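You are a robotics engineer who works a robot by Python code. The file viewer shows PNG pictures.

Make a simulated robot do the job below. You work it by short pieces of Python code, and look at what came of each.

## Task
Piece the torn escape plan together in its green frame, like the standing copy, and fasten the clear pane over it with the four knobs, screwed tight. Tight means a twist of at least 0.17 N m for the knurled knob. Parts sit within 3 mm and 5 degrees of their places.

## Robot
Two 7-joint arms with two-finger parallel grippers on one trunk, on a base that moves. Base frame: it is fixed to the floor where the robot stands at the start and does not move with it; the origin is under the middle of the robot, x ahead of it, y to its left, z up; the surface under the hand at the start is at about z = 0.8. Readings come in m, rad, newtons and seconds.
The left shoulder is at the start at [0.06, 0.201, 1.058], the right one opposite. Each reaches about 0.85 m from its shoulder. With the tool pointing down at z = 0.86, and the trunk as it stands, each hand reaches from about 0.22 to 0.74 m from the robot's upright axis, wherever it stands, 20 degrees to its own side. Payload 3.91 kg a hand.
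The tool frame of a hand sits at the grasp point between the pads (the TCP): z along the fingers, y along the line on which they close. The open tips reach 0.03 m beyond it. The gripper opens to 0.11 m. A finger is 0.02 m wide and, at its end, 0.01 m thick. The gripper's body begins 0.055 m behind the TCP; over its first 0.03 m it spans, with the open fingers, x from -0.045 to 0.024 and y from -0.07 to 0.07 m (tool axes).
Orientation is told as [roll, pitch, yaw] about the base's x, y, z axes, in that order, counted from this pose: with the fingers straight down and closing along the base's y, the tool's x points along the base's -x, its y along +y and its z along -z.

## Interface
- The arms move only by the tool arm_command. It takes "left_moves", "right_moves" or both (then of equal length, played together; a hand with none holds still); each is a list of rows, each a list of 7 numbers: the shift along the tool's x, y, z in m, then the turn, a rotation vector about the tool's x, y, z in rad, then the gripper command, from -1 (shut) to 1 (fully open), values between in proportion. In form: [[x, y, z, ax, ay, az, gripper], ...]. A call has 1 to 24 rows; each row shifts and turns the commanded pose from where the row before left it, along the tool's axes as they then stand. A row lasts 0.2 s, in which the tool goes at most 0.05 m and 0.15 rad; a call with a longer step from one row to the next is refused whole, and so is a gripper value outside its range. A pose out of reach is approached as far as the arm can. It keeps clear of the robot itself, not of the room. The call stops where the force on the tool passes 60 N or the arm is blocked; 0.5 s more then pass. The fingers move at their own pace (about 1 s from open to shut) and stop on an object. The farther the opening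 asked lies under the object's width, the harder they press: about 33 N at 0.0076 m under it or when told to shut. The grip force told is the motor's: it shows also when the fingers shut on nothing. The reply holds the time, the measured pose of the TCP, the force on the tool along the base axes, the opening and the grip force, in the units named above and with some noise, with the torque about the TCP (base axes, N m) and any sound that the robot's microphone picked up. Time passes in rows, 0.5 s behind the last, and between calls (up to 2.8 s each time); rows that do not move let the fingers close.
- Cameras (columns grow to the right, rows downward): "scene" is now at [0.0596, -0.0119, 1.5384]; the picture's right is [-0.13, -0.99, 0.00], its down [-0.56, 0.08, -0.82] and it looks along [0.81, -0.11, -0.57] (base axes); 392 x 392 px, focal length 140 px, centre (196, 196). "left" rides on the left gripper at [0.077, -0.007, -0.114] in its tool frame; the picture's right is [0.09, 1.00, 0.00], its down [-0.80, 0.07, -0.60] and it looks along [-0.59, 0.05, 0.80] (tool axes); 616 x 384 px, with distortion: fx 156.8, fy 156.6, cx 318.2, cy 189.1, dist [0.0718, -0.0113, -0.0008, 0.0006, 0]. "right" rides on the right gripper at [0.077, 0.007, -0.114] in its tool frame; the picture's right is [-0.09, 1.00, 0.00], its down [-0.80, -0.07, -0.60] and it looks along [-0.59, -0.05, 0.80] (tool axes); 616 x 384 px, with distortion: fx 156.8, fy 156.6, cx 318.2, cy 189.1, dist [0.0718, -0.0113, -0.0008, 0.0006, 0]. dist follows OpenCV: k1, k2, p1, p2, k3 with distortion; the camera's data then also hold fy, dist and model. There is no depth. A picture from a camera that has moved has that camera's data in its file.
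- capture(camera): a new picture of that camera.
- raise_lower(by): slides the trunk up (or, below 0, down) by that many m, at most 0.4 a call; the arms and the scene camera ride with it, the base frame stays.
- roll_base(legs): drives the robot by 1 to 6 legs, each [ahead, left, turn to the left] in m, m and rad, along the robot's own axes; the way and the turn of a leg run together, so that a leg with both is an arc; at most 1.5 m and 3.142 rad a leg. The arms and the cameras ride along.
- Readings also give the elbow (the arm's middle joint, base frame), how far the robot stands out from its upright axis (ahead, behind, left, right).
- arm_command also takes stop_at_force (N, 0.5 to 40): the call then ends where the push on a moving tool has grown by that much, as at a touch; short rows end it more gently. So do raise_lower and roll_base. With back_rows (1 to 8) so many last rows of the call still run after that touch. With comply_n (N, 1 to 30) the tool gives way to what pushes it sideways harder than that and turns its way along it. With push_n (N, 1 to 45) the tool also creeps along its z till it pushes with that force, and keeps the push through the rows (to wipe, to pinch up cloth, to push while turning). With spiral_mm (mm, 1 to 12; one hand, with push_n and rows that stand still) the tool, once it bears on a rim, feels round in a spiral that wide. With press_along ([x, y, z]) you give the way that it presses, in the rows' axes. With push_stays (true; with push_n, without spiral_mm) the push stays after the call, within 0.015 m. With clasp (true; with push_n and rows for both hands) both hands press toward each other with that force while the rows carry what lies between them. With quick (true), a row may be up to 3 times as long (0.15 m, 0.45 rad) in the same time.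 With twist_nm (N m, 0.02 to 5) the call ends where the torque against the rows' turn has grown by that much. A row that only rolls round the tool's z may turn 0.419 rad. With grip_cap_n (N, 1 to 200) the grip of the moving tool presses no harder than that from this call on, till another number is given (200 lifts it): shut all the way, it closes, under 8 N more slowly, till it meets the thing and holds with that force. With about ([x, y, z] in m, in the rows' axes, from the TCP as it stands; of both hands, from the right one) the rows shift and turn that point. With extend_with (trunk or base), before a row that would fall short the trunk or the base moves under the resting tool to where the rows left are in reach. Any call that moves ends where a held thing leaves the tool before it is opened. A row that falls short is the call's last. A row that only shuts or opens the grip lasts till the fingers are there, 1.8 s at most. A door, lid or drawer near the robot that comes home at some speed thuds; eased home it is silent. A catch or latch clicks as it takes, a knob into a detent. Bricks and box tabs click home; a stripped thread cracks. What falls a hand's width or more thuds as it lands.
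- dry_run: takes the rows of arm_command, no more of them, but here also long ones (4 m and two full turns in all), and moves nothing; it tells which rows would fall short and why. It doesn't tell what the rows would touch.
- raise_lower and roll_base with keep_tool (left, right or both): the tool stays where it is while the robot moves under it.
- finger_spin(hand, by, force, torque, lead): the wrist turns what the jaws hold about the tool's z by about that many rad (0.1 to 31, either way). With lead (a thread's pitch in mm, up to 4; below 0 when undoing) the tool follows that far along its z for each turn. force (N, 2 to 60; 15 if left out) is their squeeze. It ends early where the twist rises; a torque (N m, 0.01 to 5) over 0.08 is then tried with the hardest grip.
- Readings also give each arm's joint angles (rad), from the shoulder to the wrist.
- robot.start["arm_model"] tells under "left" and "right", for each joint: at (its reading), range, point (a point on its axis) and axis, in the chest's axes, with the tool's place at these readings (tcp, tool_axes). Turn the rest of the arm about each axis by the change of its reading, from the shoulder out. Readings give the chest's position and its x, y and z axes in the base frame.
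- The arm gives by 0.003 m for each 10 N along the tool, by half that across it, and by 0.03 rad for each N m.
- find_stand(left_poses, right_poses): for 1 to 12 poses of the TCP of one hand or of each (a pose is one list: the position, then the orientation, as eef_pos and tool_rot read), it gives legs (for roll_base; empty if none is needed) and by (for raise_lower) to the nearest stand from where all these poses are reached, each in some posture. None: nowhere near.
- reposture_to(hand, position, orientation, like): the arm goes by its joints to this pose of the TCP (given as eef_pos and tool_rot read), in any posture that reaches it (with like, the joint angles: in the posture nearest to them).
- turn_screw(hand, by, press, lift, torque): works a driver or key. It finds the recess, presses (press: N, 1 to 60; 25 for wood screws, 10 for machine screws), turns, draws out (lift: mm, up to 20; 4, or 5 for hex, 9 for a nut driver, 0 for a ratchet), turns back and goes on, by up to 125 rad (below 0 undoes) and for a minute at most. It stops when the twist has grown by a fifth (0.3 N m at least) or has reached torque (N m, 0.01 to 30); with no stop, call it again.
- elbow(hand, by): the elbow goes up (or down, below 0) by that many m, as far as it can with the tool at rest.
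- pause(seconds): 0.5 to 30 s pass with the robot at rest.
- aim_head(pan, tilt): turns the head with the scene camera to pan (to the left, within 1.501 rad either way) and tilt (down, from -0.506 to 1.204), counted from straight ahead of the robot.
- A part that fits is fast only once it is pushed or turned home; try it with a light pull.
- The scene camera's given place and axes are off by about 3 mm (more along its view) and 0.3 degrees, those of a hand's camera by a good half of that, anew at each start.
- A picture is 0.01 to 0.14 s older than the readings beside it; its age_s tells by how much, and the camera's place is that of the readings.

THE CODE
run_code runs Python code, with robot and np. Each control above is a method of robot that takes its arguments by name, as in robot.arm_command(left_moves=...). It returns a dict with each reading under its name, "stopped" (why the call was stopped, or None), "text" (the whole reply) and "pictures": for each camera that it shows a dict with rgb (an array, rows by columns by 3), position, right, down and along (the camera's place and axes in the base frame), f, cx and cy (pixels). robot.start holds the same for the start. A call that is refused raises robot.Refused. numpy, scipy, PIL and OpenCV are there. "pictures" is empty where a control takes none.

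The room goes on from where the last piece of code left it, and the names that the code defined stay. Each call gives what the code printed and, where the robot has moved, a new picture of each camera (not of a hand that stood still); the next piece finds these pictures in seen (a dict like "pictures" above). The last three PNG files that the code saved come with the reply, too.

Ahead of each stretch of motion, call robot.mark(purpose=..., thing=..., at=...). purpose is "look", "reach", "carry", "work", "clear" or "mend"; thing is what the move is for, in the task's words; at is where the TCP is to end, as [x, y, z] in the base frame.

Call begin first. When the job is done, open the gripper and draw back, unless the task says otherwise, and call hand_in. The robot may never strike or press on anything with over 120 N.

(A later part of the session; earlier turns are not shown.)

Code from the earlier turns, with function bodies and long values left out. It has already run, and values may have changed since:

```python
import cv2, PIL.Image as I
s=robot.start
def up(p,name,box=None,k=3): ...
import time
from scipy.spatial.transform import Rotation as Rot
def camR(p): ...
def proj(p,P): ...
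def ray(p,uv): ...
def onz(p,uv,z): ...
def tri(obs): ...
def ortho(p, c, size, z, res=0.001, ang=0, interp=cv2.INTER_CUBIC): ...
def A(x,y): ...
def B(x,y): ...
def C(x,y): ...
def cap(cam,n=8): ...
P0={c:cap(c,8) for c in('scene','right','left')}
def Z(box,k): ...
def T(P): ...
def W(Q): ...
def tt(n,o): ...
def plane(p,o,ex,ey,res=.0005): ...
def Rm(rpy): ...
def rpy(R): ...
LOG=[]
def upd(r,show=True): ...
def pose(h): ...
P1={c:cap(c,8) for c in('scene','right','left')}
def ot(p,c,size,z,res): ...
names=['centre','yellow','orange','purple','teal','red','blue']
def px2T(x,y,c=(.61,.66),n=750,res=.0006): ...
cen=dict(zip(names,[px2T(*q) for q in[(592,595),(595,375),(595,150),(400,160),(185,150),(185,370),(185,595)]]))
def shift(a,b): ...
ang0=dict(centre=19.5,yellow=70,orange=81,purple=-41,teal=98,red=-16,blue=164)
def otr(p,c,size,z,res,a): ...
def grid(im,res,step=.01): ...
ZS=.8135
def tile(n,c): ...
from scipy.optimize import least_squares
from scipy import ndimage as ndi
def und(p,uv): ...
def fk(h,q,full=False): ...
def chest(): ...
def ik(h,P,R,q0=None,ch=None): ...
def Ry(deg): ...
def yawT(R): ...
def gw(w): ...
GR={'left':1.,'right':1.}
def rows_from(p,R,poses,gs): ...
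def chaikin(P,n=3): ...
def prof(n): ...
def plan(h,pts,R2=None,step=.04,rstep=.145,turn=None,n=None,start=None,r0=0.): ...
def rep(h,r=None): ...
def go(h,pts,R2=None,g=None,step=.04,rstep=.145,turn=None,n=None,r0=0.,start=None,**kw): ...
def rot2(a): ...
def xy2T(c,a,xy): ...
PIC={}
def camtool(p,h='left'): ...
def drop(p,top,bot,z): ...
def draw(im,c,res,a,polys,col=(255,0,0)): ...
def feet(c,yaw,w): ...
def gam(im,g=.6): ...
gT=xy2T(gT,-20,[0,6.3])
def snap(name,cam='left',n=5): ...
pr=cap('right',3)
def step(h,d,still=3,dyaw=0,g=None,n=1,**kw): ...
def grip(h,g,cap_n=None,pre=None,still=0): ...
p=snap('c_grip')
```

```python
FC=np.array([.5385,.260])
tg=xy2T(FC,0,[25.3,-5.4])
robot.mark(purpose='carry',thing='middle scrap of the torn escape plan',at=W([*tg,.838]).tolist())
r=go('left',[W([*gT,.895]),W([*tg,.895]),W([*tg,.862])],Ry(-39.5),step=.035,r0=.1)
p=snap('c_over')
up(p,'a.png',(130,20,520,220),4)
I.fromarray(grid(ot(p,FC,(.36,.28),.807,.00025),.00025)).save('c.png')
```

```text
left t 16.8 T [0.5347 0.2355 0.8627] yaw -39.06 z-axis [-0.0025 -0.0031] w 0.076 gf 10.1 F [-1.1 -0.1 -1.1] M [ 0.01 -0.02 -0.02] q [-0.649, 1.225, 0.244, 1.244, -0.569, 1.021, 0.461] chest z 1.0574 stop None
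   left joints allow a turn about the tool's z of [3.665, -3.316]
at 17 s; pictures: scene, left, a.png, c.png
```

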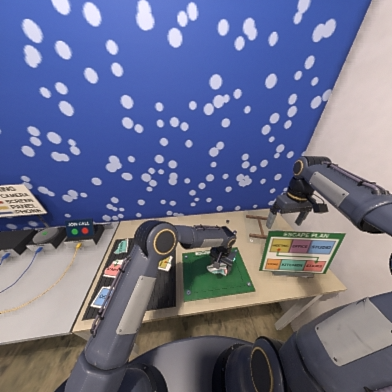

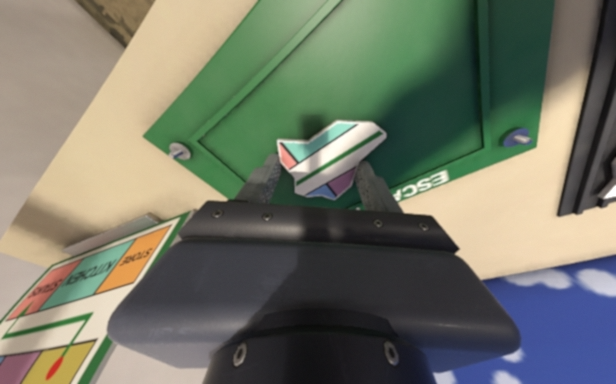

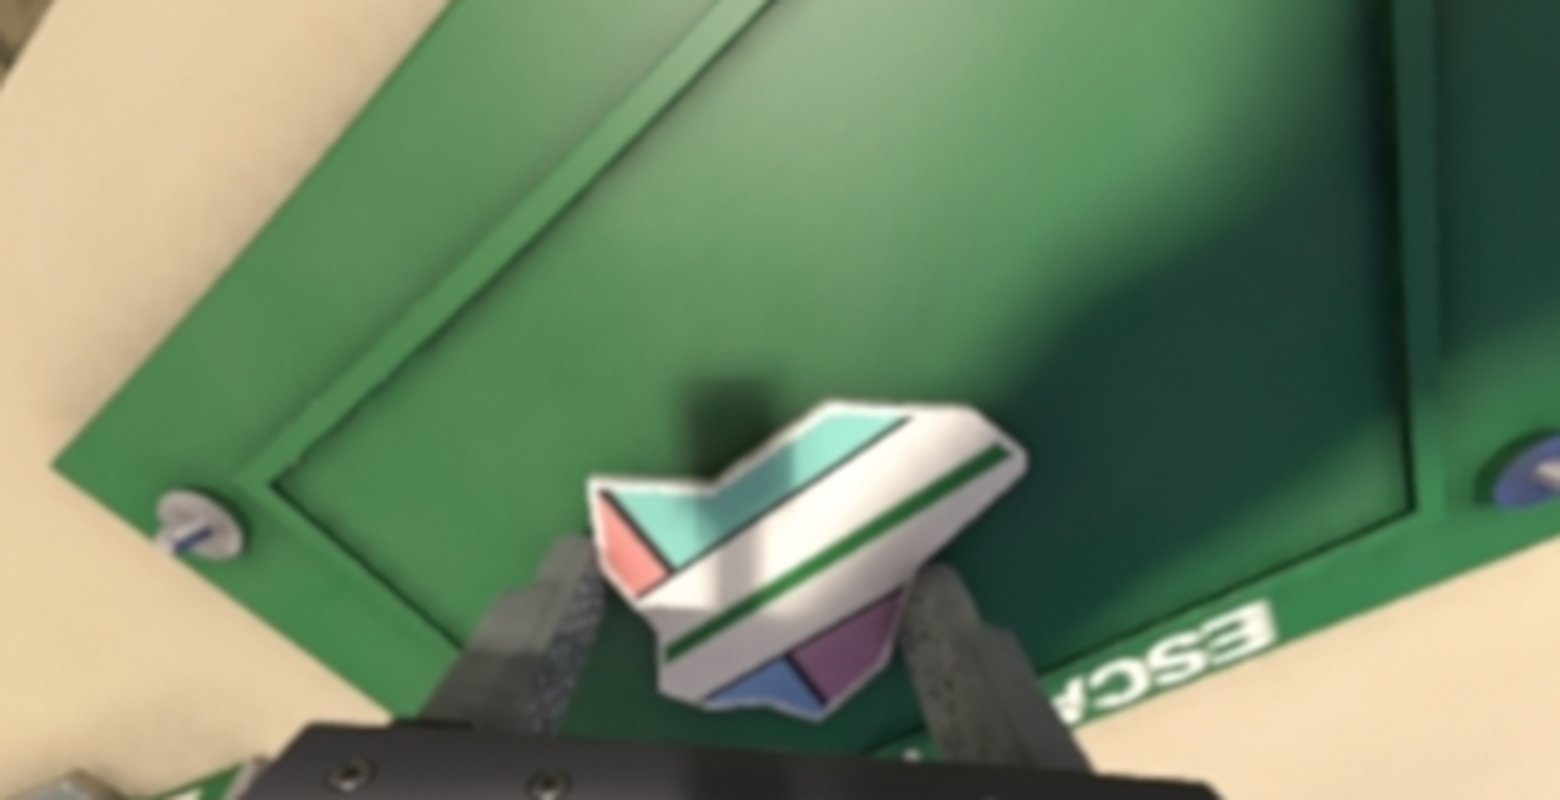

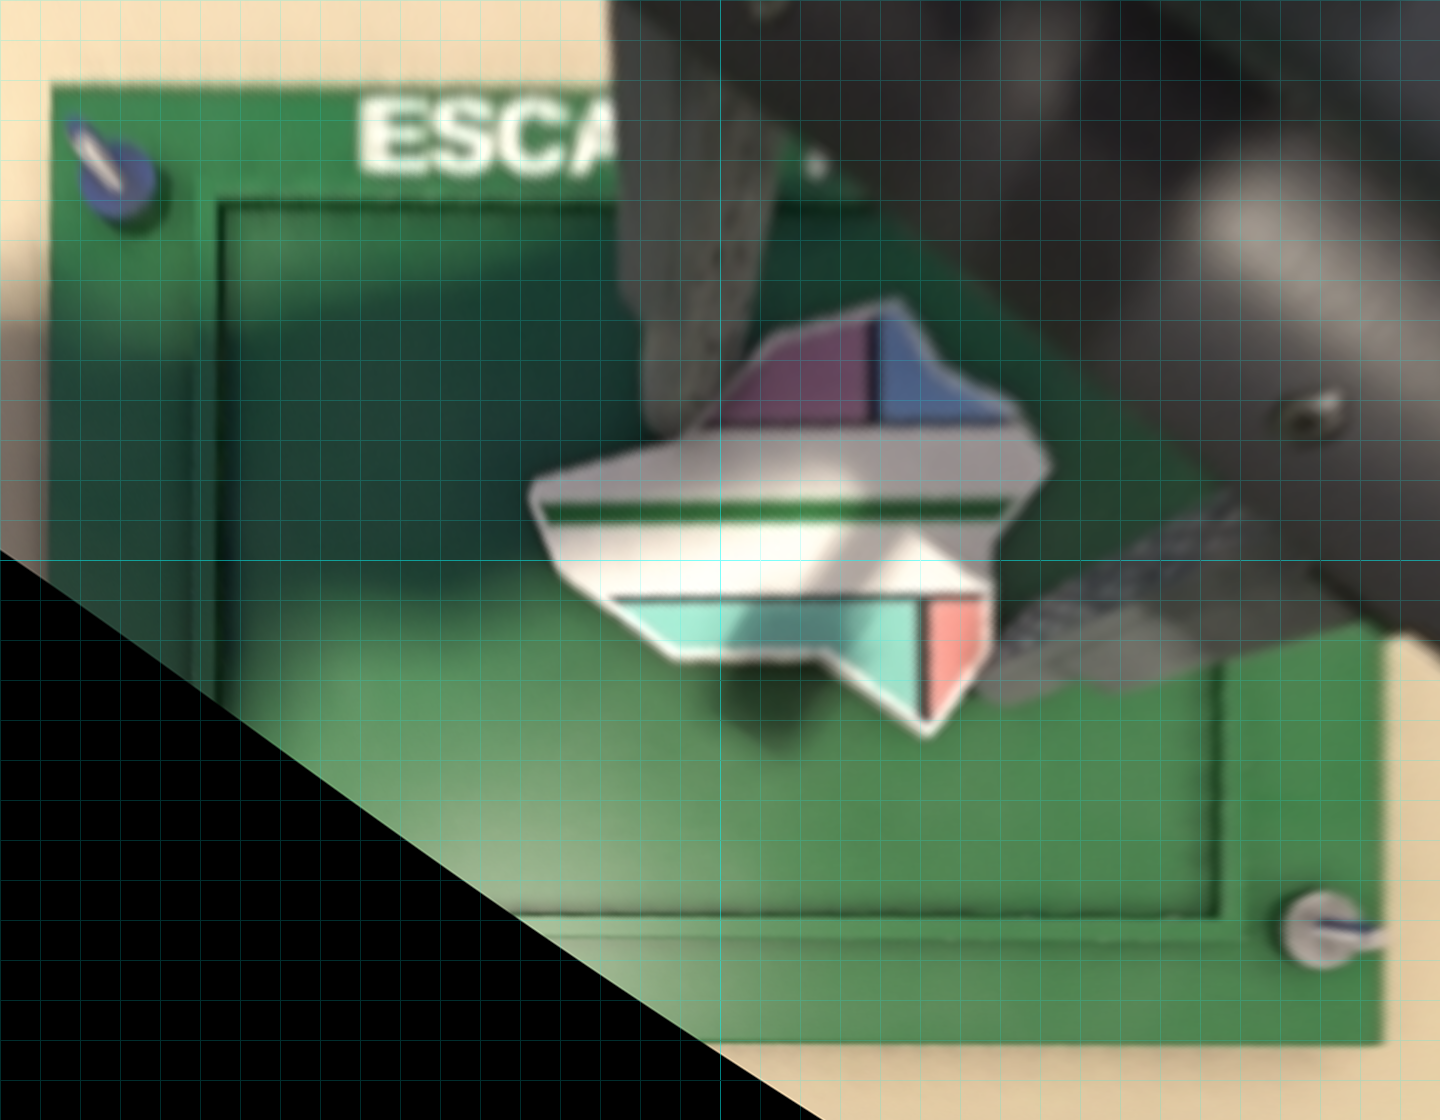

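```python
MOUNT={'left':np.zeros(6),'right':np.zeros(6),'scene':np.zeros(6)}
def cor(p,d=None,m=None):
    m=MOUNT[p['cam']] if m is None else m
    d=p.get('d',np.zeros(6)) if d is None else d
    Rc=camR(p);U,_,Vt=np.linalg.svd(Rc);Rc=U@Vt
    e=m+d;q=dict(p);q['position']=p['position']+e[:3]@Rc
    R2=Rot.from_rotvec(e[3:]).as_matrix().T@Rc
    q['right'],q['down'],q['along']=R2;return q
# object pose o=(F,L,deg,z); local mm coordinates x right,y up
def o2w(o,xy,h=0):
    t=xy2T(o[:2],o[2],xy);return W(np.concatenate([t,np.broadcast_to(o[3]+np.asarray(h)/1000,t.shape[:-1])[...,None]],-1))
def px2o(q,o,uv,h=0):
    P=T(onz(q,uv,o[3]+np.asarray(h)/1000));return np.stack([-(P[...,1]-o[1]),P[...,0]-o[0]],-1)@rot2(o[2])*1000
def cam_o(q,o): P=T(q['position']);return np.array([-(P[1]-o[1]),P[0]-o[0]])@rot2(o[2])*1000
def samp(q,uv):
    return np.stack([ndi.map_coordinates(q['fl'][...,c],[uv[...,1],uv[...,0]],order=1,mode='nearest') for c in range(3)],-1)
CT={'left':(np.array([.0775,-.007,-.1143]),np.array([[.088,.9961,0],[-.801,.0708,-.5945],[-.5922,.0523,.8041]])),
    'right':(np.array([.077,.007,-.114]),np.array([[-.088,.9961,0],[-.801,-.0708,-.5945],[-.5922,-.0523,.8041]]))}
def toolcam(p):
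    q=dict(p);q['position']=CT[p['cam']][0];q['right'],q['down'],q['along']=CT[p['cam']][1];return q
def selfmask(p):
    if 'mask' in p:return p['mask']
    m=np.zeros(p['rgb'].shape[:2],np.uint8)
    if p['cam']!='scene':
        body=np.array([[186,196],[440,211],[470,255],[525,325],[520,384],[100,384],[105,320],[168,232]])
        if p['cam']=='right':body[:,0]=638-body[:,0]
        cv2.fillPoly(m,[body],1);w=p['st'][p['cam']+'_grip_width']/2
        for sg in(1,-1):
            pts=[[x,sg*(w+y),z] for x in(-.0105,.0105) for y,z in((0,.03),(.011,.03),(.017,.0),(0,-.055),(.024,-.055))]
            cv2.fillConvexPoly(m,cv2.convexHull(np.round(proj(toolcam(p),np.array(pts))).astype(np.int32)),1)
        m=cv2.dilate(m,np.ones((3,3),np.uint8))
    m[:2]=1;m[-2:]=1;m[:,:2]=1;m[:,-2:]=1
    p['mask']=m;return m
def vis(p,uv):
    m=selfmask(p);u=np.clip(np.round(uv[...,0]),0,m.shape[1]-1).astype(int);v=np.clip(np.round(uv[...,1]),0,m.shape[0]-1).astype(int);return m[v,u]==0
from scipy.special import erf
def find(p,q,o,c,nrm,h,kind,rng=3.,tl=2.5,thr=12):
    # one edge point near c along nrm; returns pixel, mm per px
    c=np.array(c,float);nrm=np.array(nrm,float);tg=np.array([-nrm[1],nrm[0]])
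    u=proj(q,o2w(o,[c,c+nrm,c+tg],h))
    if not vis(p,u).all():return None
    a,b=u[1]-u[0],u[2]-u[0];mpp=np.linalg.norm(b)/abs(a[0]*b[1]-a[1]*b[0])
    R_=rng+2.2*mpp;sx=np.linspace(-R_,R_,61);tt_=np.linspace(-tl,tl,9)
    uv=proj(q,o2w(o,c+sx[:,None,None]*nrm+tt_[None,:,None]*tg,h))
    if not vis(p,uv).all():return None
    v=samp(q,uv).mean(1);ds=sx[1]-sx[0];sg=.45*mpp/ds;ok=np.abs(sx)<=rng+.5*mpp
    if kind=='dark': f=ndi.gaussian_filter1d(v.mean(1),sg*1.3,order=2,mode='nearest')*(mpp/ds)**2
    elif kind=='green': f=ndi.gaussian_filter1d(v[:,0],max(sg*1.3,1.2/ds),order=2,mode='nearest')*(max(mpp,2)/ds)**2
    elif kind=='up': f=ndi.gaussian_filter1d(v[:,0],sg,order=1,mode='nearest')*mpp/ds
    elif kind=='down': f=-ndi.gaussian_filter1d(v.min(1),sg,order=1,mode='nearest')*mpp/ds
    elif kind=='togreen': f=-ndi.gaussian_filter1d(v[:,2]-.55*v[:,1],sg,order=1,mode='nearest')*mpp/ds
    i=np.argmax(np.where(ok,f,-1e9))
    if f[i]<thr or f[i]<f[i-1] or f[i]<f[i+1]:return None
    lo=hi=i
    while lo>0 and f[lo-1]>.5*f[i]:lo-=1
    while hi<60 and f[hi+1]>.5*f[i]:hi+=1
    w=f[lo:hi+1]-.5*f[i];x=(w*sx[lo:hi+1]).sum()/w.sum()
    return proj(q,o2w(o,c+x*nrm,h)),mpp
FM=dict(a=165.,b=118.,th=5.,rx=123.,ry=87.5,hr=3.,sx=144.,sy=90.,rs=9.5,hs=6.)
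FO=np.array([.5385,.260,0,.808])
def frame_meas(p,o,rng=3.):
    q=cor(p);selfmask(p);c=cam_o(q,o);out=[];M=FM
    for ax in(0,1):
        for sg in(1,-1):
            n=np.eye(2)[ax]*sg;t=np.eye(2)[1-ax]
            d,e=(M['a'],M['b']) if ax==0 else (M['b'],M['a']);top=c@n<d
            for u in np.arange(-e+8,e-7,8):
                r=find(p,q,o,n*d+t*u,n,0 if top else -M['th'],'up',rng,thr=15)
                if r:out.append((0 if top else 1,*n,*r[0],r[1]))
            d,e=(M['rx'],M['ry']) if ax==0 else (M['ry'],M['rx'])
            if c@n<d-25:
                for u in np.arange(-e+8,e-7,8):
                    r=find(p,q,o,n*d+t*u,n,M['hr']/2,'dark',rng,thr=2.5)
                    if r:out.append((2,*n,*r[0],r[1]))
    for a in(1,-1):
        for b in(1,-1):
            cc=np.array([a*M['sx'],b*M['sy']]);dv=(cc-c)/np.linalg.norm(cc-c)
            for t in np.arange(0,6.28,.3):
                n=np.array([np.cos(t),np.sin(t)])
                if n@dv>.8:continue
                r=find(p,q,o,cc+n*M['rs'],n,M['hs'],'togreen',rng,tl=.8,thr=6)
                if r:out.append((3,a,b,*r[0],r[1]))
    return np.array(out).reshape(-1,6)
def frame_res(q,o,ms,M):
    k=ms[:,0].astype(int);h=np.array([0,-M['th'],M['hr']/2,M['hs']])[k];xy=px2o(q,o,ms[:,3:5],h);n=ms[:,1:3]
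    d=(xy*n).sum(1)
    r=np.where(k<2,d-np.abs(n)@[M['a'],M['b']],np.where(k==2,d-np.abs(n)@[M['rx'],M['ry']],np.linalg.norm(xy-n*[M['sx'],M['sy']],axis=1)-M['rs']))
    return r/ms[:,5]
SD=np.array([.0006]*3+[.0012]*3);SM=np.array([.002,.002,.003]+[.003]*3)
def frame_ba(keys,rng=3.):
    global FO
    ms={k:frame_meas(PIC[k],FO,rng) for k in keys};fk_=list(FM)
    def unpack(x):
        M=dict(zip(fk_,x[4:14]));return x[:4],M,{'left':x[14:20]*SM,'right':x[20:26]*SM},x[26:].reshape(-1,6)*SD
    def f(x):
        o,M,mt,ds=unpack(x)
        r=np.concatenate([frame_res(cor(PIC[k],d,mt[PIC[k]['cam']]),o,ms[k],M) for k,d in zip(keys,ds)])
        r=np.sign(r)*np.sqrt(np.log1p((r/.25)**2))*.6
        return np.r_[r,x[14:],(M['hr']-3)/.5]
    x0=np.r_[FO,[FM[k] for k in fk_],MOUNT['left']/SM,MOUNT['right']/SM,np.concatenate([PIC[k].get('d',np.zeros(6))/SD for k in keys])]
    r=least_squares(f,x0,x_scale='jac');o,M,mt,ds=unpack(r.x);FO=o.copy();FM.update(M);MOUNT.update(mt)
    for k,d in zip(keys,ds):
        PIC[k]['d']=d;e=frame_res(cor(PIC[k]),o,ms[k],M);print(k,len(e),'mad px %.2f'%np.median(np.abs(e)),(d*1000).round(1))
    print(FO,{k:round(float(v),2) for k,v in FM.items()},{k:(v*1000).round(1) for k,v in MOUNT.items()})
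keys=['p0left','p0right','p1left','p1right','c_hover','c_low','c_touch','c_grip','c_over']
frame_ba(keys,4);frame_ba(keys,2)
```

```text
p0left 140 mad px 0.10 [ 0.4 -0.  -0.7 -0.2 -1.1  0.2]
p0right 148 mad px 0.11 [-0.1  0.3  0.4 -0.8 -1.1  0.6]
p1left 177 mad px 0.19 [ 0.1  0.1  0.2  0.1 -0.2 -0.2]
p1right 239 mad px 0.15 [ 0.2 -0.3 -0.4  0.5  1.2 -0.5]
c_hover 119 mad px 0.06 [ 0.2 -0.1  0.6  0.5  1.1  0.6]
c_low 91 mad px 0.08 [-0.5  0.3 -0.5 -0.5 -1.2  0.1]
c_touch 88 mad px 0.06 [ 0.2  0.6  0.4 -0.1  0.3 -0.1]
c_grip 92 mad px 0.08 [-0.8 -0.4 -0.3  0.4  0.  -0.2]
c_over 114 mad px 0.09 [ 0.5 -0.3  0.4 -0.2  0.6 -0.2]
[ 0.5378  0.261  -0.3587  0.8094] {'a': 164.4, 'b': 117.53, 'th': 7.41, 'rx': 121.35, 'ry': 89.68, 'hr': 4.57, 'sx': 142.96, 'sy': 88.16, 'rs': 9.09, 'hs': 6.4} {'left': array([ 0.8,  1.2,  0.7,  0.1, -2.9,  1.1]), 'right': array([ 1.5, -0.2,  0.6, -1.9,  0.5,  0.8]), 'scene': array([0., 0., 0., 0., 0., 0.])}
p0left 142 mad px 0.11 [ 0.4  0.  -0.7 -0.2 -1.1  0.1]
p0right 150 mad px 0.11 [-0.1  0.3  0.4 -0.7 -1.1  0.7]
p1left 168 mad px 0.19 [ 0.1  0.   0.2  0.2 -0.2 -0.3]
p1right 238 mad px 0.14 [ 0.2 -0.3 -0.4  0.4  1.1 -0.6]
c_hover 120 mad px 0.06 [ 0.2 -0.1  0.6  0.5  1.   0.7]
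c_low 91 mad px 0.08 [-0.5  0.3 -0.5 -0.4 -1.2  0.1]
c_touch 89 mad px 0.07 [ 0.2  0.6  0.4 -0.1  0.3 -0.1]
c_grip 92 mad px 0.08 [-0.7 -0.4 -0.3  0.5 -0.  -0.1]
c_over 117 mad px 0.10 [ 0.4 -0.3  0.4 -0.3  0.7 -0.3]
[ 0.5378  0.2609 -0.3559  0.8092] {'a': 164.47, 'b': 117.55, 'th': 7.24, 'rx': 121.36, 'ry': 90.1, 'hr': 4.6, 'sx': 142.99, 'sy': 88.15, 'rs': 9.07, 'hs': 6.49} {'left': array([ 0.8,  1.2,  0.8,  0.3, -2.8,  1. ]), 'right': array([ 1.5, -0.1,  0.6, -1.7,  0.3,  0.6]), 'scene': array([0., 0., 0., 0., 0., 0.])}
at 17 s; pictures: none, as the robot has not moved
```

```python
def oim(p,o,c,size,h=0,res=.25,g=1.):
    im=otr(cor(p),xy2T(o[:2],o[2],c),(size[0]/1000,size[1]/1000),o[3]+h/1000,res/1000,o[2]);return np.ascontiguousarray(gam(im,g))
def odraw(im,c,res,polys,col=(255,0,0),closed=True):
    h,w=im.shape[:2]
    for P in polys:
        v=(np.asarray(P,float)-c)/res;q=np.stack([w/2+v[:,0],h/2-v[:,1]],-1)
        if len(q)==1: cv2.circle(im,tuple(np.round(q[0]).astype(int).tolist()),2,col,-1)
        else: cv2.polylines(im,[np.round(q*16).astype(np.int32)],closed,col,1,cv2.LINE_AA,4)
    return im
def rect(a,b): return np.array([[a,b],[-a,b],[-a,-b],[a,-b]],float)
def circ(c,r): t=np.linspace(0,2*np.pi,40);return np.array(c)+r*np.stack([np.cos(t),np.sin(t)],-1)
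def reh(p,o,P,h,h0): q=cor(p);c=cam_o(q,o);H=(q['position'][2]-o[3])*1000;return c+(np.asarray(P)-c)*(H-h0)/(H-h)
def frame_polys(p,h0=0):
    M=FM
    return [reh(p,FO,rect(M['a'],M['b']),0,h0),reh(p,FO,rect(M['rx'],M['ry']),M['hr']/2,h0)]+[reh(p,FO,circ([a*M['sx'],b*M['sy']],M['rs']),M['hs'],h0) for a in(1,-1) for b in(1,-1)]
for k,fn in(('c_over','a.png'),('c_grip','b.png')):
    p=PIC[k];im=oim(p,FO,[0,0],(360,270),g=.7);ms=frame_meas(p,FO,2)
    odraw(im,[0,0],.25,frame_polys(p));odraw(im,[0,0],.25,px2o(cor(p),FO,ms[:,3:5])[:,None],(255,255,0));I.fromarray(im).save(fn)
```

```text
at 17 s; pictures: a.png, b.png
```

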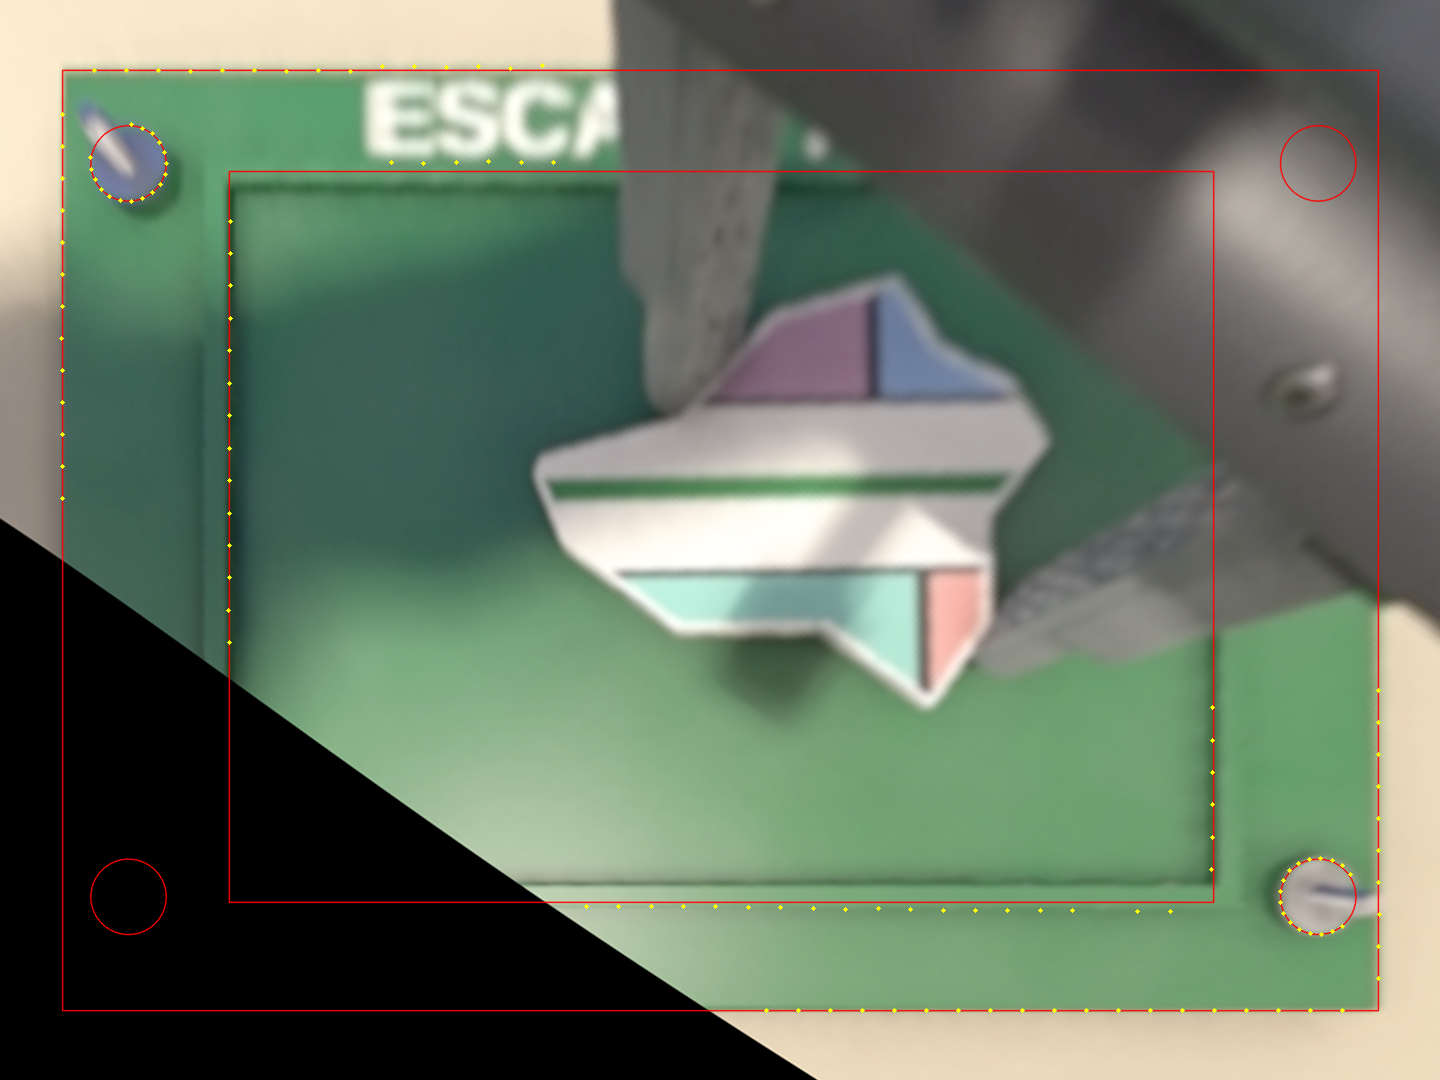

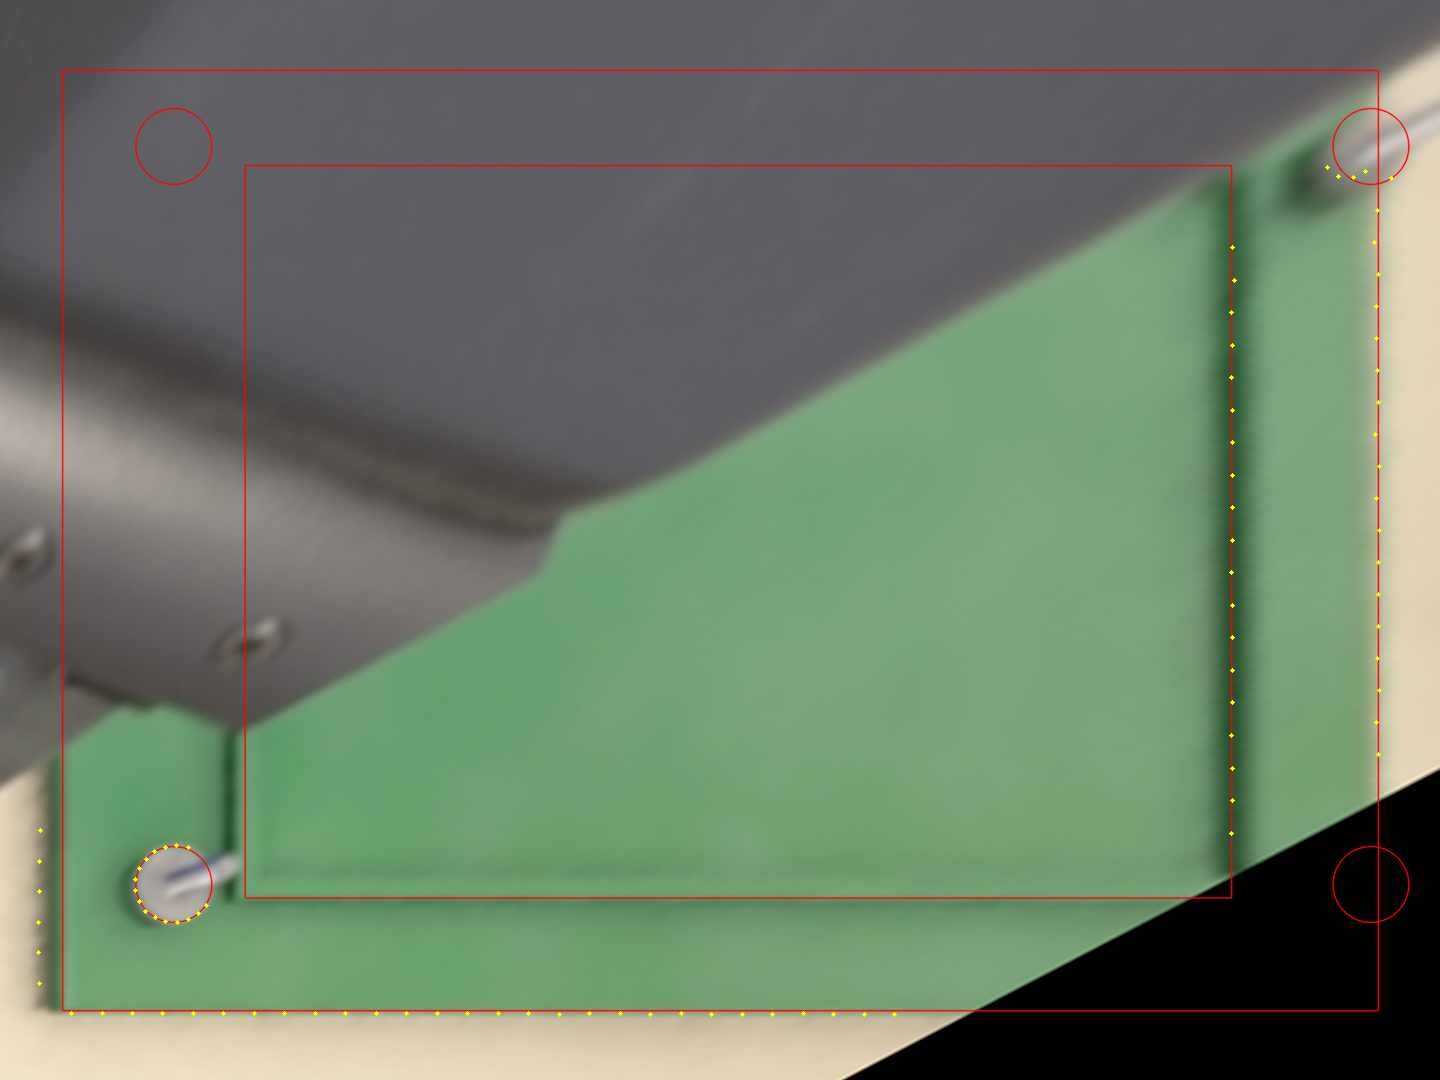

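```python
_fm=frame_meas
def frame_meas(p,o,rng=3.):
    ms=_fm(p,o,rng);xy=px2o(cor(p),o,ms[:,3:5]);return ms[~((ms[:,0]<2)&(ms[:,2]==1)&(np.abs(xy[:,0])<96))]
FM['ry']=86.;FM['hr']=3.
frame_ba(keys,1.5)
PL=dict(X0=111.5,Y0=76.5,YA=14.,YB=-21.5,YG=-3.7,D1=-41.,D2=28.5,D3=-57.,D4=38.5,G1=-78.7,G2=77.,WX=120.,WY=85.,gap=.3,bo=.2,bl=.2)
V=dict(TL=(-120,85),TR=(120,85),BR=(120,-85),BL=(-120,-85),
 t1=(-57.5,85),y1=(-56,70),y2=(-57.5,56),y3=(-39,29),c4=(-41.5,4.6),c5=(-43.2,.3),y4=(-66.5,.5),y5=(-89.5,-10),l1=(-120,-6),
 c1=(33.2,41.5),c2=(7.1,34),c3=(-12.2,11.8),c6=(-37.6,-14.8),c7=(-13.7,-34.2),c8=(17,-34.6),c9=(39.6,-50.6),c10=(53,-33.8),c11=(53.3,-11.6),c12=(66,5.3),c13=(57.8,18.4),c14=(43,27.4),
 t2=(36,85),b1=(32.5,70),b2=(37,54),r1=(87,3),r2=(103,9),r3=(120,8),k1=(42,-62),k2=(48.5,-74),k3=(49,-85),o1=(-46,-40),o2=(-40,-62),o3=(-45,-85))
V={k:np.array(v,float) for k,v in V.items()}
POLY=dict(centre='c1 c2 c3 c4 c5 c6 c7 c8 c9 c10 c11 c12 c13 c14',yellow='TL l1 y5 y4 c5 c4 y3 y2 y1 t1',purple='t1 y1 y2 y3 c4 c3 c2 c1 b2 b1 t2',
 blue='t2 b1 b2 c1 c14 c13 c12 r1 r2 r3 TR',red='r3 r2 r1 c12 c11 c10 c9 k1 k2 k3 BR',teal='k3 k2 k1 c9 c8 c7 c6 o1 o2 o3',orange='l1 BL o3 o2 o1 c6 c5 y4 y5')
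POLY={k:v.split() for k,v in POLY.items()}
def poly(n): return np.array([V[k] for k in POLY[n]])
off0=dict(centre=(15.7,-2.8),yellow=(-83.3,38.3),blue=(79.8,46.3),red=(82,-37.8),purple=(-6.5,52.5),teal=(3,-56),orange=(-82,-43))
SO={n:np.array([*xy2T(cen[n],ang0[n],-np.array(off0[n])),ang0[n],.815]) for n in names}
def lines():
    P=PL;L=[]
    for sg in(1,-1):
        L+=[('X0',sg,0,P['YA'],P['Y0'],'dark',-sg),('X0',sg,0,-P['Y0'],P['YB'],'dark',-sg),('Y0',sg,1,-P['X0'],P['X0'],'dark',-sg)]
    L+=[('YA',1,1,-P['X0'],P['G1']-4,'dark',1),('YA',1,1,P['G1']+4,P['X0'],'dark',1),('YB',1,1,-P['X0'],P['G2']-9,'dark',-1),('YB',1,1,P['G2']+9,P['X0'],'dark',-1),('YG',1,1,P['G1']+2,P['G2']-2,'green',0),
        ('D1',1,0,P['YA'],P['Y0'],'dark',0),('D2',1,0,P['YA'],P['Y0'],'dark',0),('D3',1,0,-P['Y0'],P['YB'],'dark',0),('D4',1,0,-P['Y0'],P['YB'],'dark',0),('G1',1,0,P['YG'],P['YA'],'green',0),('G2',1,0,P['YB'],P['YG'],'green',0)]
    return L
def line_polys(n=None):
    out=[]
    for k,sg,ax,a,b,kind,_ in lines():
        u=np.linspace(a,b,200);P=np.stack([np.full_like(u,sg*PL[k]),u],-1);P=P if ax==0 else P[:,::-1]
        if n:P=P[[inside(n,x)>0 for x in P]]
        if len(P)>1:out.append(P[[0,-1]])
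    return out
def inside(n,x): return cv2.pointPolygonTest(poly(n).astype(np.float32),(float(x[0]),float(x[1])),True)
def mid(n): P=poly(n);return (P.min(0)+P.max(0))/2
def sv(k,n,o=None,res=.25,g=.7,size=130,ln=True):
    o=SO[n] if o is None else o;c=np.round(mid(n)/10)*10
    im=oim(PIC[k],o,c,(size,size),0,res,g);return odraw(im,c,res,[poly(n)]+(line_polys(n) if ln else []))
def mosaic(ims,fn,nc=3):
    ims=list(ims)
    while len(ims)%nc:ims.append(np.zeros_like(ims[0]))
    I.fromarray(np.vstack([np.hstack(ims[i:i+nc]) for i in range(0,len(ims),nc)])).save(fn)
mosaic([sv(k,n) for k,n in(('p1left','yellow'),('p1left','purple'),('c_hover','blue'),('p1right','orange'),('c_hover','teal'),('c_hover','red'))],'a.png')
```

```text
p0left 134 mad px 0.10 [ 0.3 -0.  -0.7 -0.  -1.1  0.3]
p0right 149 mad px 0.11 [-0.1  0.3  0.4 -0.7 -1.1  0.6]
p1left 137 mad px 0.13 [ 0.2  0.1  0.1  0.  -0.1 -0.3]
p1right 201 mad px 0.12 [ 0.2 -0.3 -0.4  0.5  1.1 -0.5]
c_hover 120 mad px 0.05 [ 0.2 -0.1  0.6  0.6  1.   0.7]
c_low 91 mad px 0.08 [-0.5  0.3 -0.5 -0.3 -1.1  0.2]
c_touch 88 mad px 0.07 [ 0.2  0.6  0.4 -0.1  0.3 -0. ]
c_grip 90 mad px 0.08 [-0.8 -0.4 -0.3  0.5  0.  -0.1]
c_over 113 mad px 0.09 [ 0.5 -0.4  0.4 -0.6  0.5 -0.6]
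[ 0.5376  0.2608 -0.3657  0.8093] {'a': 164.48, 'b': 117.44, 'th': 7.31, 'rx': 121.44, 'ry': 86.22, 'hr': 4.49, 'sx': 143.01, 'sy': 88.07, 'rs': 9.08, 'hs': 6.51} {'left': array([ 0.8,  1.2,  0.7,  0.2, -2.9,  1.1]), 'right': array([ 1.4, -0.2,  0.6, -1.7,  0.4,  0.8]), 'scene': array([0., 0., 0., 0., 0., 0.])}
at 17 s; pictures: a.png
```

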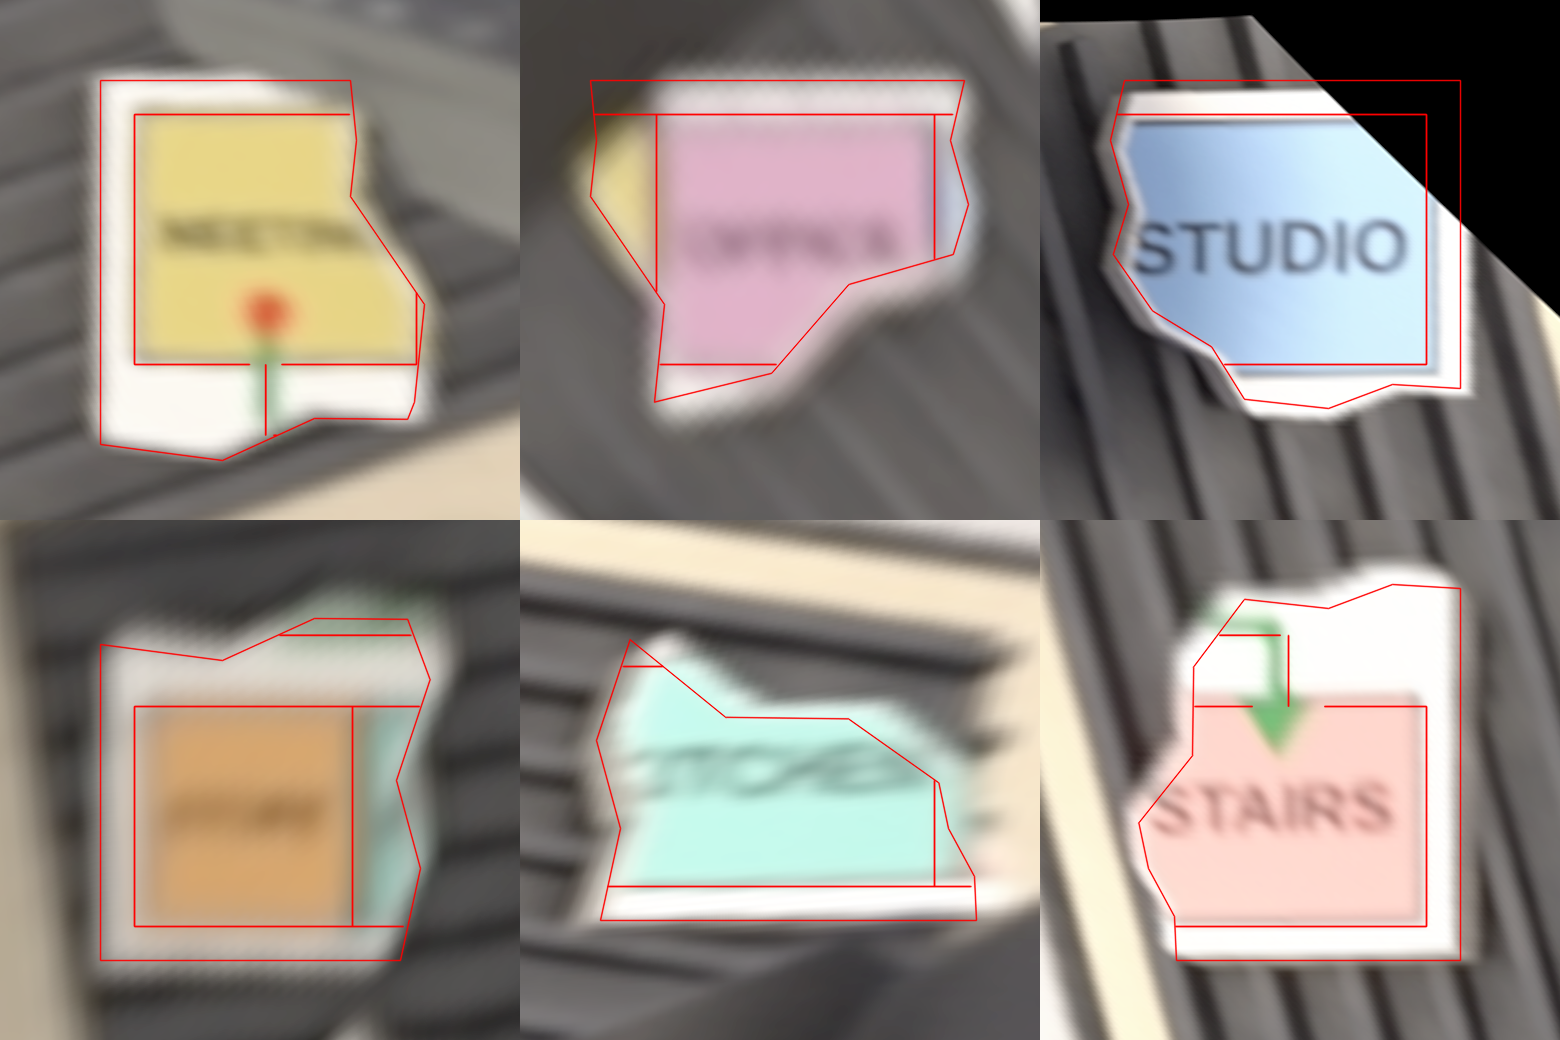

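```python
def scrap_meas(p,n,o,rng=2.,outline=True,sp=4.):
    q=cor(p);selfmask(p);c=cam_o(q,o);H=(q['position'][2]-o[3])*1000;out=[];ks=POLY[n]
    for k,sg,ax,a,b,kind,side in lines():
        nn=np.eye(2)[ax]
        for u in np.arange(a+4,b-3.9,sp):
            x=np.array([sg*PL[k],u]);x=x if ax==0 else x[::-1]
            if inside(n,x)<4.5:continue
            if ax==1 and kind=='dark' and min(abs(u-PL[d]) for d in(('D1','D2') if x[1]>0 else ('D3','D4')))<5:continue
            r=find(p,q,o,x,nn,0,kind,rng,1.8,thr=2)
            if r:out.append(('L',k,sg,ax,side,r[0],r[1],1. if side==0 else .8))
    if outline:
        for a,b in zip(ks,ks[1:]+ks[:1]):
            d=V[b]-V[a];L=np.linalg.norm(d);d/=L;nn=np.array([d[1],-d[0]])
            if L<7:continue
            for u in np.linspace(3.2,L-3.2,max(2,int(L/sp))):
                x=V[a]+d*u;r=find(p,q,o,x,nn,0,'down',rng,1.5,thr=6)
                if r:
                    wall=max(0,(c-x)@nn)*5/H/r[1]
                    out.append(('E',a,b,0,0,r[0],r[1],1. if wall<.3 else .4))
    return out
BORD={'TL':(-1,1),'TR':(1,1),'BR':(1,-1),'BL':(-1,-1),'t1':(0,1),'t2':(0,1),'l1':(-1,0),'r3':(1,0),'k3':(0,-1),'o3':(0,-1)}
def pack(ms):
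    vk=list(V);pk=list(PL);isL=np.array([m[0]=='L' for m in ms])
    return dict(isL=isL,uv=np.array([m[5] for m in ms]),mpp=np.array([m[6] for m in ms]),w=np.array([m[7] for m in ms]),
      a=np.array([vk.index(m[1]) if m[0]=='E' else 0 for m in ms]),b=np.array([vk.index(m[2]) if m[0]=='E' else 1 for m in ms]),
      torn=np.array([m[0]=='E' and not(m[1] in BORD and m[2] in BORD) for m in ms]),
      k=np.array([pk.index(m[1]) if m[0]=='L' else 0 for m in ms]),sg=np.array([m[2] if m[0]=='L' else 0 for m in ms]),ax=np.array([m[3] for m in ms]),side=np.array([m[4] for m in ms]))
def scrap_res(q,o,K,Va=None,P=None):
    Va=np.array(list(V.values())) if Va is None else Va;P=P or PL;Pa=np.array(list(P.values()))
    xy=px2o(q,o,K['uv']);d=Va[K['b']]-Va[K['a']];d/=np.linalg.norm(d,axis=1)[:,None];e=xy-Va[K['a']]
    rE=(e[:,0]*d[:,1]-e[:,1]*d[:,0]+K['torn']*P['gap'])/K['mpp']-P['bo']
    rL=(xy[np.arange(len(xy)),K['ax']]-K['sg']*Pa[K['k']])/K['mpp']-K['side']*P['bl']
    return np.where(K['isL'],rL,rE)*K['w']
def rob(r,s=.25): return np.sign(r)*np.sqrt(np.log1p((r/s)**2))
def fit_scrap(p,n,o,rngs=(5,2.5,1.5),freez=False,outline=True,show=True):
    o=np.array(o,float);q=cor(p);sc=np.array([.001,.001,1,.001])
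    for rng in rngs:
        K=pack(scrap_meas(p,n,o,rng,outline));m=4 if freez else 3
        f=lambda x:rob(scrap_res(q,o+np.r_[x,0][:4]*sc,K),.25 if rng<2 else rng/3)
        r=least_squares(f,np.zeros(m));o=o+np.r_[r.x,0][:4]*sc
    e=scrap_res(q,o,K)
    if show:print(n,o,len(e),'mad %.2f'%np.median(np.abs(e)))
    return o
SO['teal']=np.array([*xy2T(SO['teal'][:2],98,[8,2]),99.5,.815])
OB={}
for n,ks in dict(centre=['c_hover','c_low','c_touch','p1left'],blue=['p1left','c_hover'],red=['p1left','c_hover','c_touch','c_low'],yellow=['p1left','p1right'],purple=['p1left'],teal=['p1left','c_hover','c_touch'],orange=['p1right']).items():
    for k in ks: OB[k,n]=fit_scrap(PIC[k],n,SO[n])
print('free z');fit_scrap(PIC['c_touch'],'centre',SO['centre'],freez=True)
def plan_ba(rng=1.8,zfree=False):
    ob=list(OB);Ks=[pack(scrap_meas(PIC[k],n,OB[k,n],rng)) for k,n in ob];qs=[cor(PIC[k]) for k,n in ob]
    vk=list(V);pk=list(PL);V0=np.array(list(V.values()));P0_=np.array(list(PL.values()));O0=np.array([OB[x] for x in ob])
    def un(x):
        P=dict(zip(pk,P0_+x[:len(pk)]));Va=V0+x[len(pk):len(pk)+V0.size].reshape(-1,2)
        for k,(a,b) in BORD.items():
            if a:Va[vk.index(k),0]=a*P['WX']
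            if b:Va[vk.index(k),1]=b*P['WY']
        O=O0.copy();O[:,:3]+=x[len(pk)+V0.size:].reshape(-1,3)*[.001,.001,1];return P,Va,O
    def f(x):
        P,Va,O=un(x);return np.r_[np.concatenate([rob(scrap_res(q,o,K,Va,P),.3) for q,o,K in zip(qs,O,Ks)]),x*.1]
    r=least_squares(f,np.zeros(len(pk)+V0.size+3*len(ob)),max_nfev=15);P,Va,O=un(r.x)
    PL.update({k:float(v) for k,v in P.items()});V.update(dict(zip(vk,Va)));OB.update(dict(zip(ob,O)))
    print({k:round(v,2) for k,v in PL.items()})
t=time.time();plan_ba(3);plan_ba(2);plan_ba(1.5);print(time.time()-t)
for x in OB:print(x,OB[x])
mosaic([sv(k,n,OB[k,n]) for k,n in(('p1left','yellow'),('p1left','purple'),('c_hover','blue'),('c_touch','centre'),('c_touch','teal'),('c_hover','red'))],'a.png')
```

```text
centre [ 0.4763  0.5462 19.4524  0.815 ] 130 mad 0.07
centre [ 0.4763  0.5456 19.4303  0.815 ] 130 mad 0.13
centre [ 0.4762  0.5455 19.416   0.815 ] 127 mad 0.12
centre [ 0.476   0.5461 19.6202  0.815 ] 130 mad 0.07
blue [  0.5035   0.6845 164.6157   0.815 ] 114 mad 0.17
blue [  0.5049   0.686  164.9139   0.815 ] 84 mad 0.17
red [  0.6727   0.8437 -15.3671   0.815 ] 110 mad 0.15
red [  0.6731   0.8451 -15.2468   0.815 ] 110 mad 0.17
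red [  0.6731   0.8434 -15.1597   0.815 ] 89 mad 0.14
red [  0.6729   0.8436 -15.2768   0.815 ] 93 mad 0.16
yellow [ 0.6759  0.4639 69.813   0.815 ] 85 mad 0.12
yellow [ 0.6763  0.4649 69.6267  0.815 ] 117 mad 0.14
purple [  0.6953   0.6752 -41.4825   0.815 ] 43 mad 0.25
teal [  0.7407   0.8327 103.4325   0.815 ] 33 mad 0.18
teal [  0.7413   0.8337 100.4279   0.815 ] 32 mad 0.21
teal [ 0.7441  0.8302 99.4556  0.815 ] 47 mad 0.16
orange [   0.6545    0.5031 -101.2845    0.815 ] 91 mad 0.18
free z
centre [ 0.4767  0.5453 19.4976  0.8139] 128 mad 0.10
{'X0': 113.35, 'Y0': 78.39, 'YA': 13.67, 'YB': -20.18, 'YG': -3.24, 'D1': -41.0, 'D2': 28.43, 'D3': -57.34, 'D4': 38.16, 'G1': -79.49, 'G2': 76.9, 'WX': 119.76, 'WY': 84.96, 'gap': 0.5, 'bo': 0.66, 'bl': 0.91}
{'X0': 113.25, 'Y0': 78.25, 'YA': 13.76, 'YB': -20.31, 'YG': -3.29, 'D1': -40.08, 'D2': 28.6, 'D3': -57.09, 'D4': 38.35, 'G1': -79.56, 'G2': 76.8, 'WX': 119.83, 'WY': 84.92, 'gap': 0.42, 'bo': 0.64, 'bl': 0.82}
{'X0': 113.05, 'Y0': 78.09, 'YA': 13.85, 'YB': -20.51, 'YG': -3.35, 'D1': -40.27, 'D2': 28.67, 'D3': -57.11, 'D4': 38.42, 'G1': -79.59, 'G2': 76.82, 'WX': 119.89, 'WY': 84.87, 'gap': 0.36, 'bo': 0.63, 'bl': 0.7}
60.64283061027527
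('c_hover', 'centre') [ 0.4759  0.5462 19.5385  0.815 ]
('c_low', 'centre') [ 0.4758  0.5455 19.5201  0.815 ]
('c_touch', 'centre') [ 0.4757  0.5455 19.5117  0.815 ]
('p1left', 'centre') [ 0.4756  0.5461 19.6454  0.815 ]
('p1left', 'blue') [  0.5039   0.6839 164.6426   0.815 ]
('c_hover', 'blue') [  0.5047   0.6854 164.7391   0.815 ]
('p1left', 'red') [  0.6733   0.8438 -15.627    0.815 ]
('c_hover', 'red') [  0.6743   0.8449 -15.6015   0.815 ]
('c_touch', 'red') [  0.6738   0.8433 -15.6256   0.815 ]
('c_low', 'red') [  0.674    0.8436 -15.5771   0.815 ]
('p1left', 'yellow') [ 0.676   0.463  69.7229  0.815 ]
('p1right', 'yellow') [ 0.6761  0.4632 69.4276  0.815 ]
('p1left', 'purple') [  0.6924   0.675  -39.373    0.815 ]
('p1left', 'teal') [ 0.7372  0.8311 99.6989  0.815 ]
('c_hover', 'teal') [ 0.7402  0.8318 99.735   0.815 ]
('c_touch', 'teal') [ 0.7381  0.83   99.4453  0.815 ]
('p1right', 'orange') [   0.6544    0.5004 -100.2316    0.815 ]
at 17 s; pictures: a.png
```

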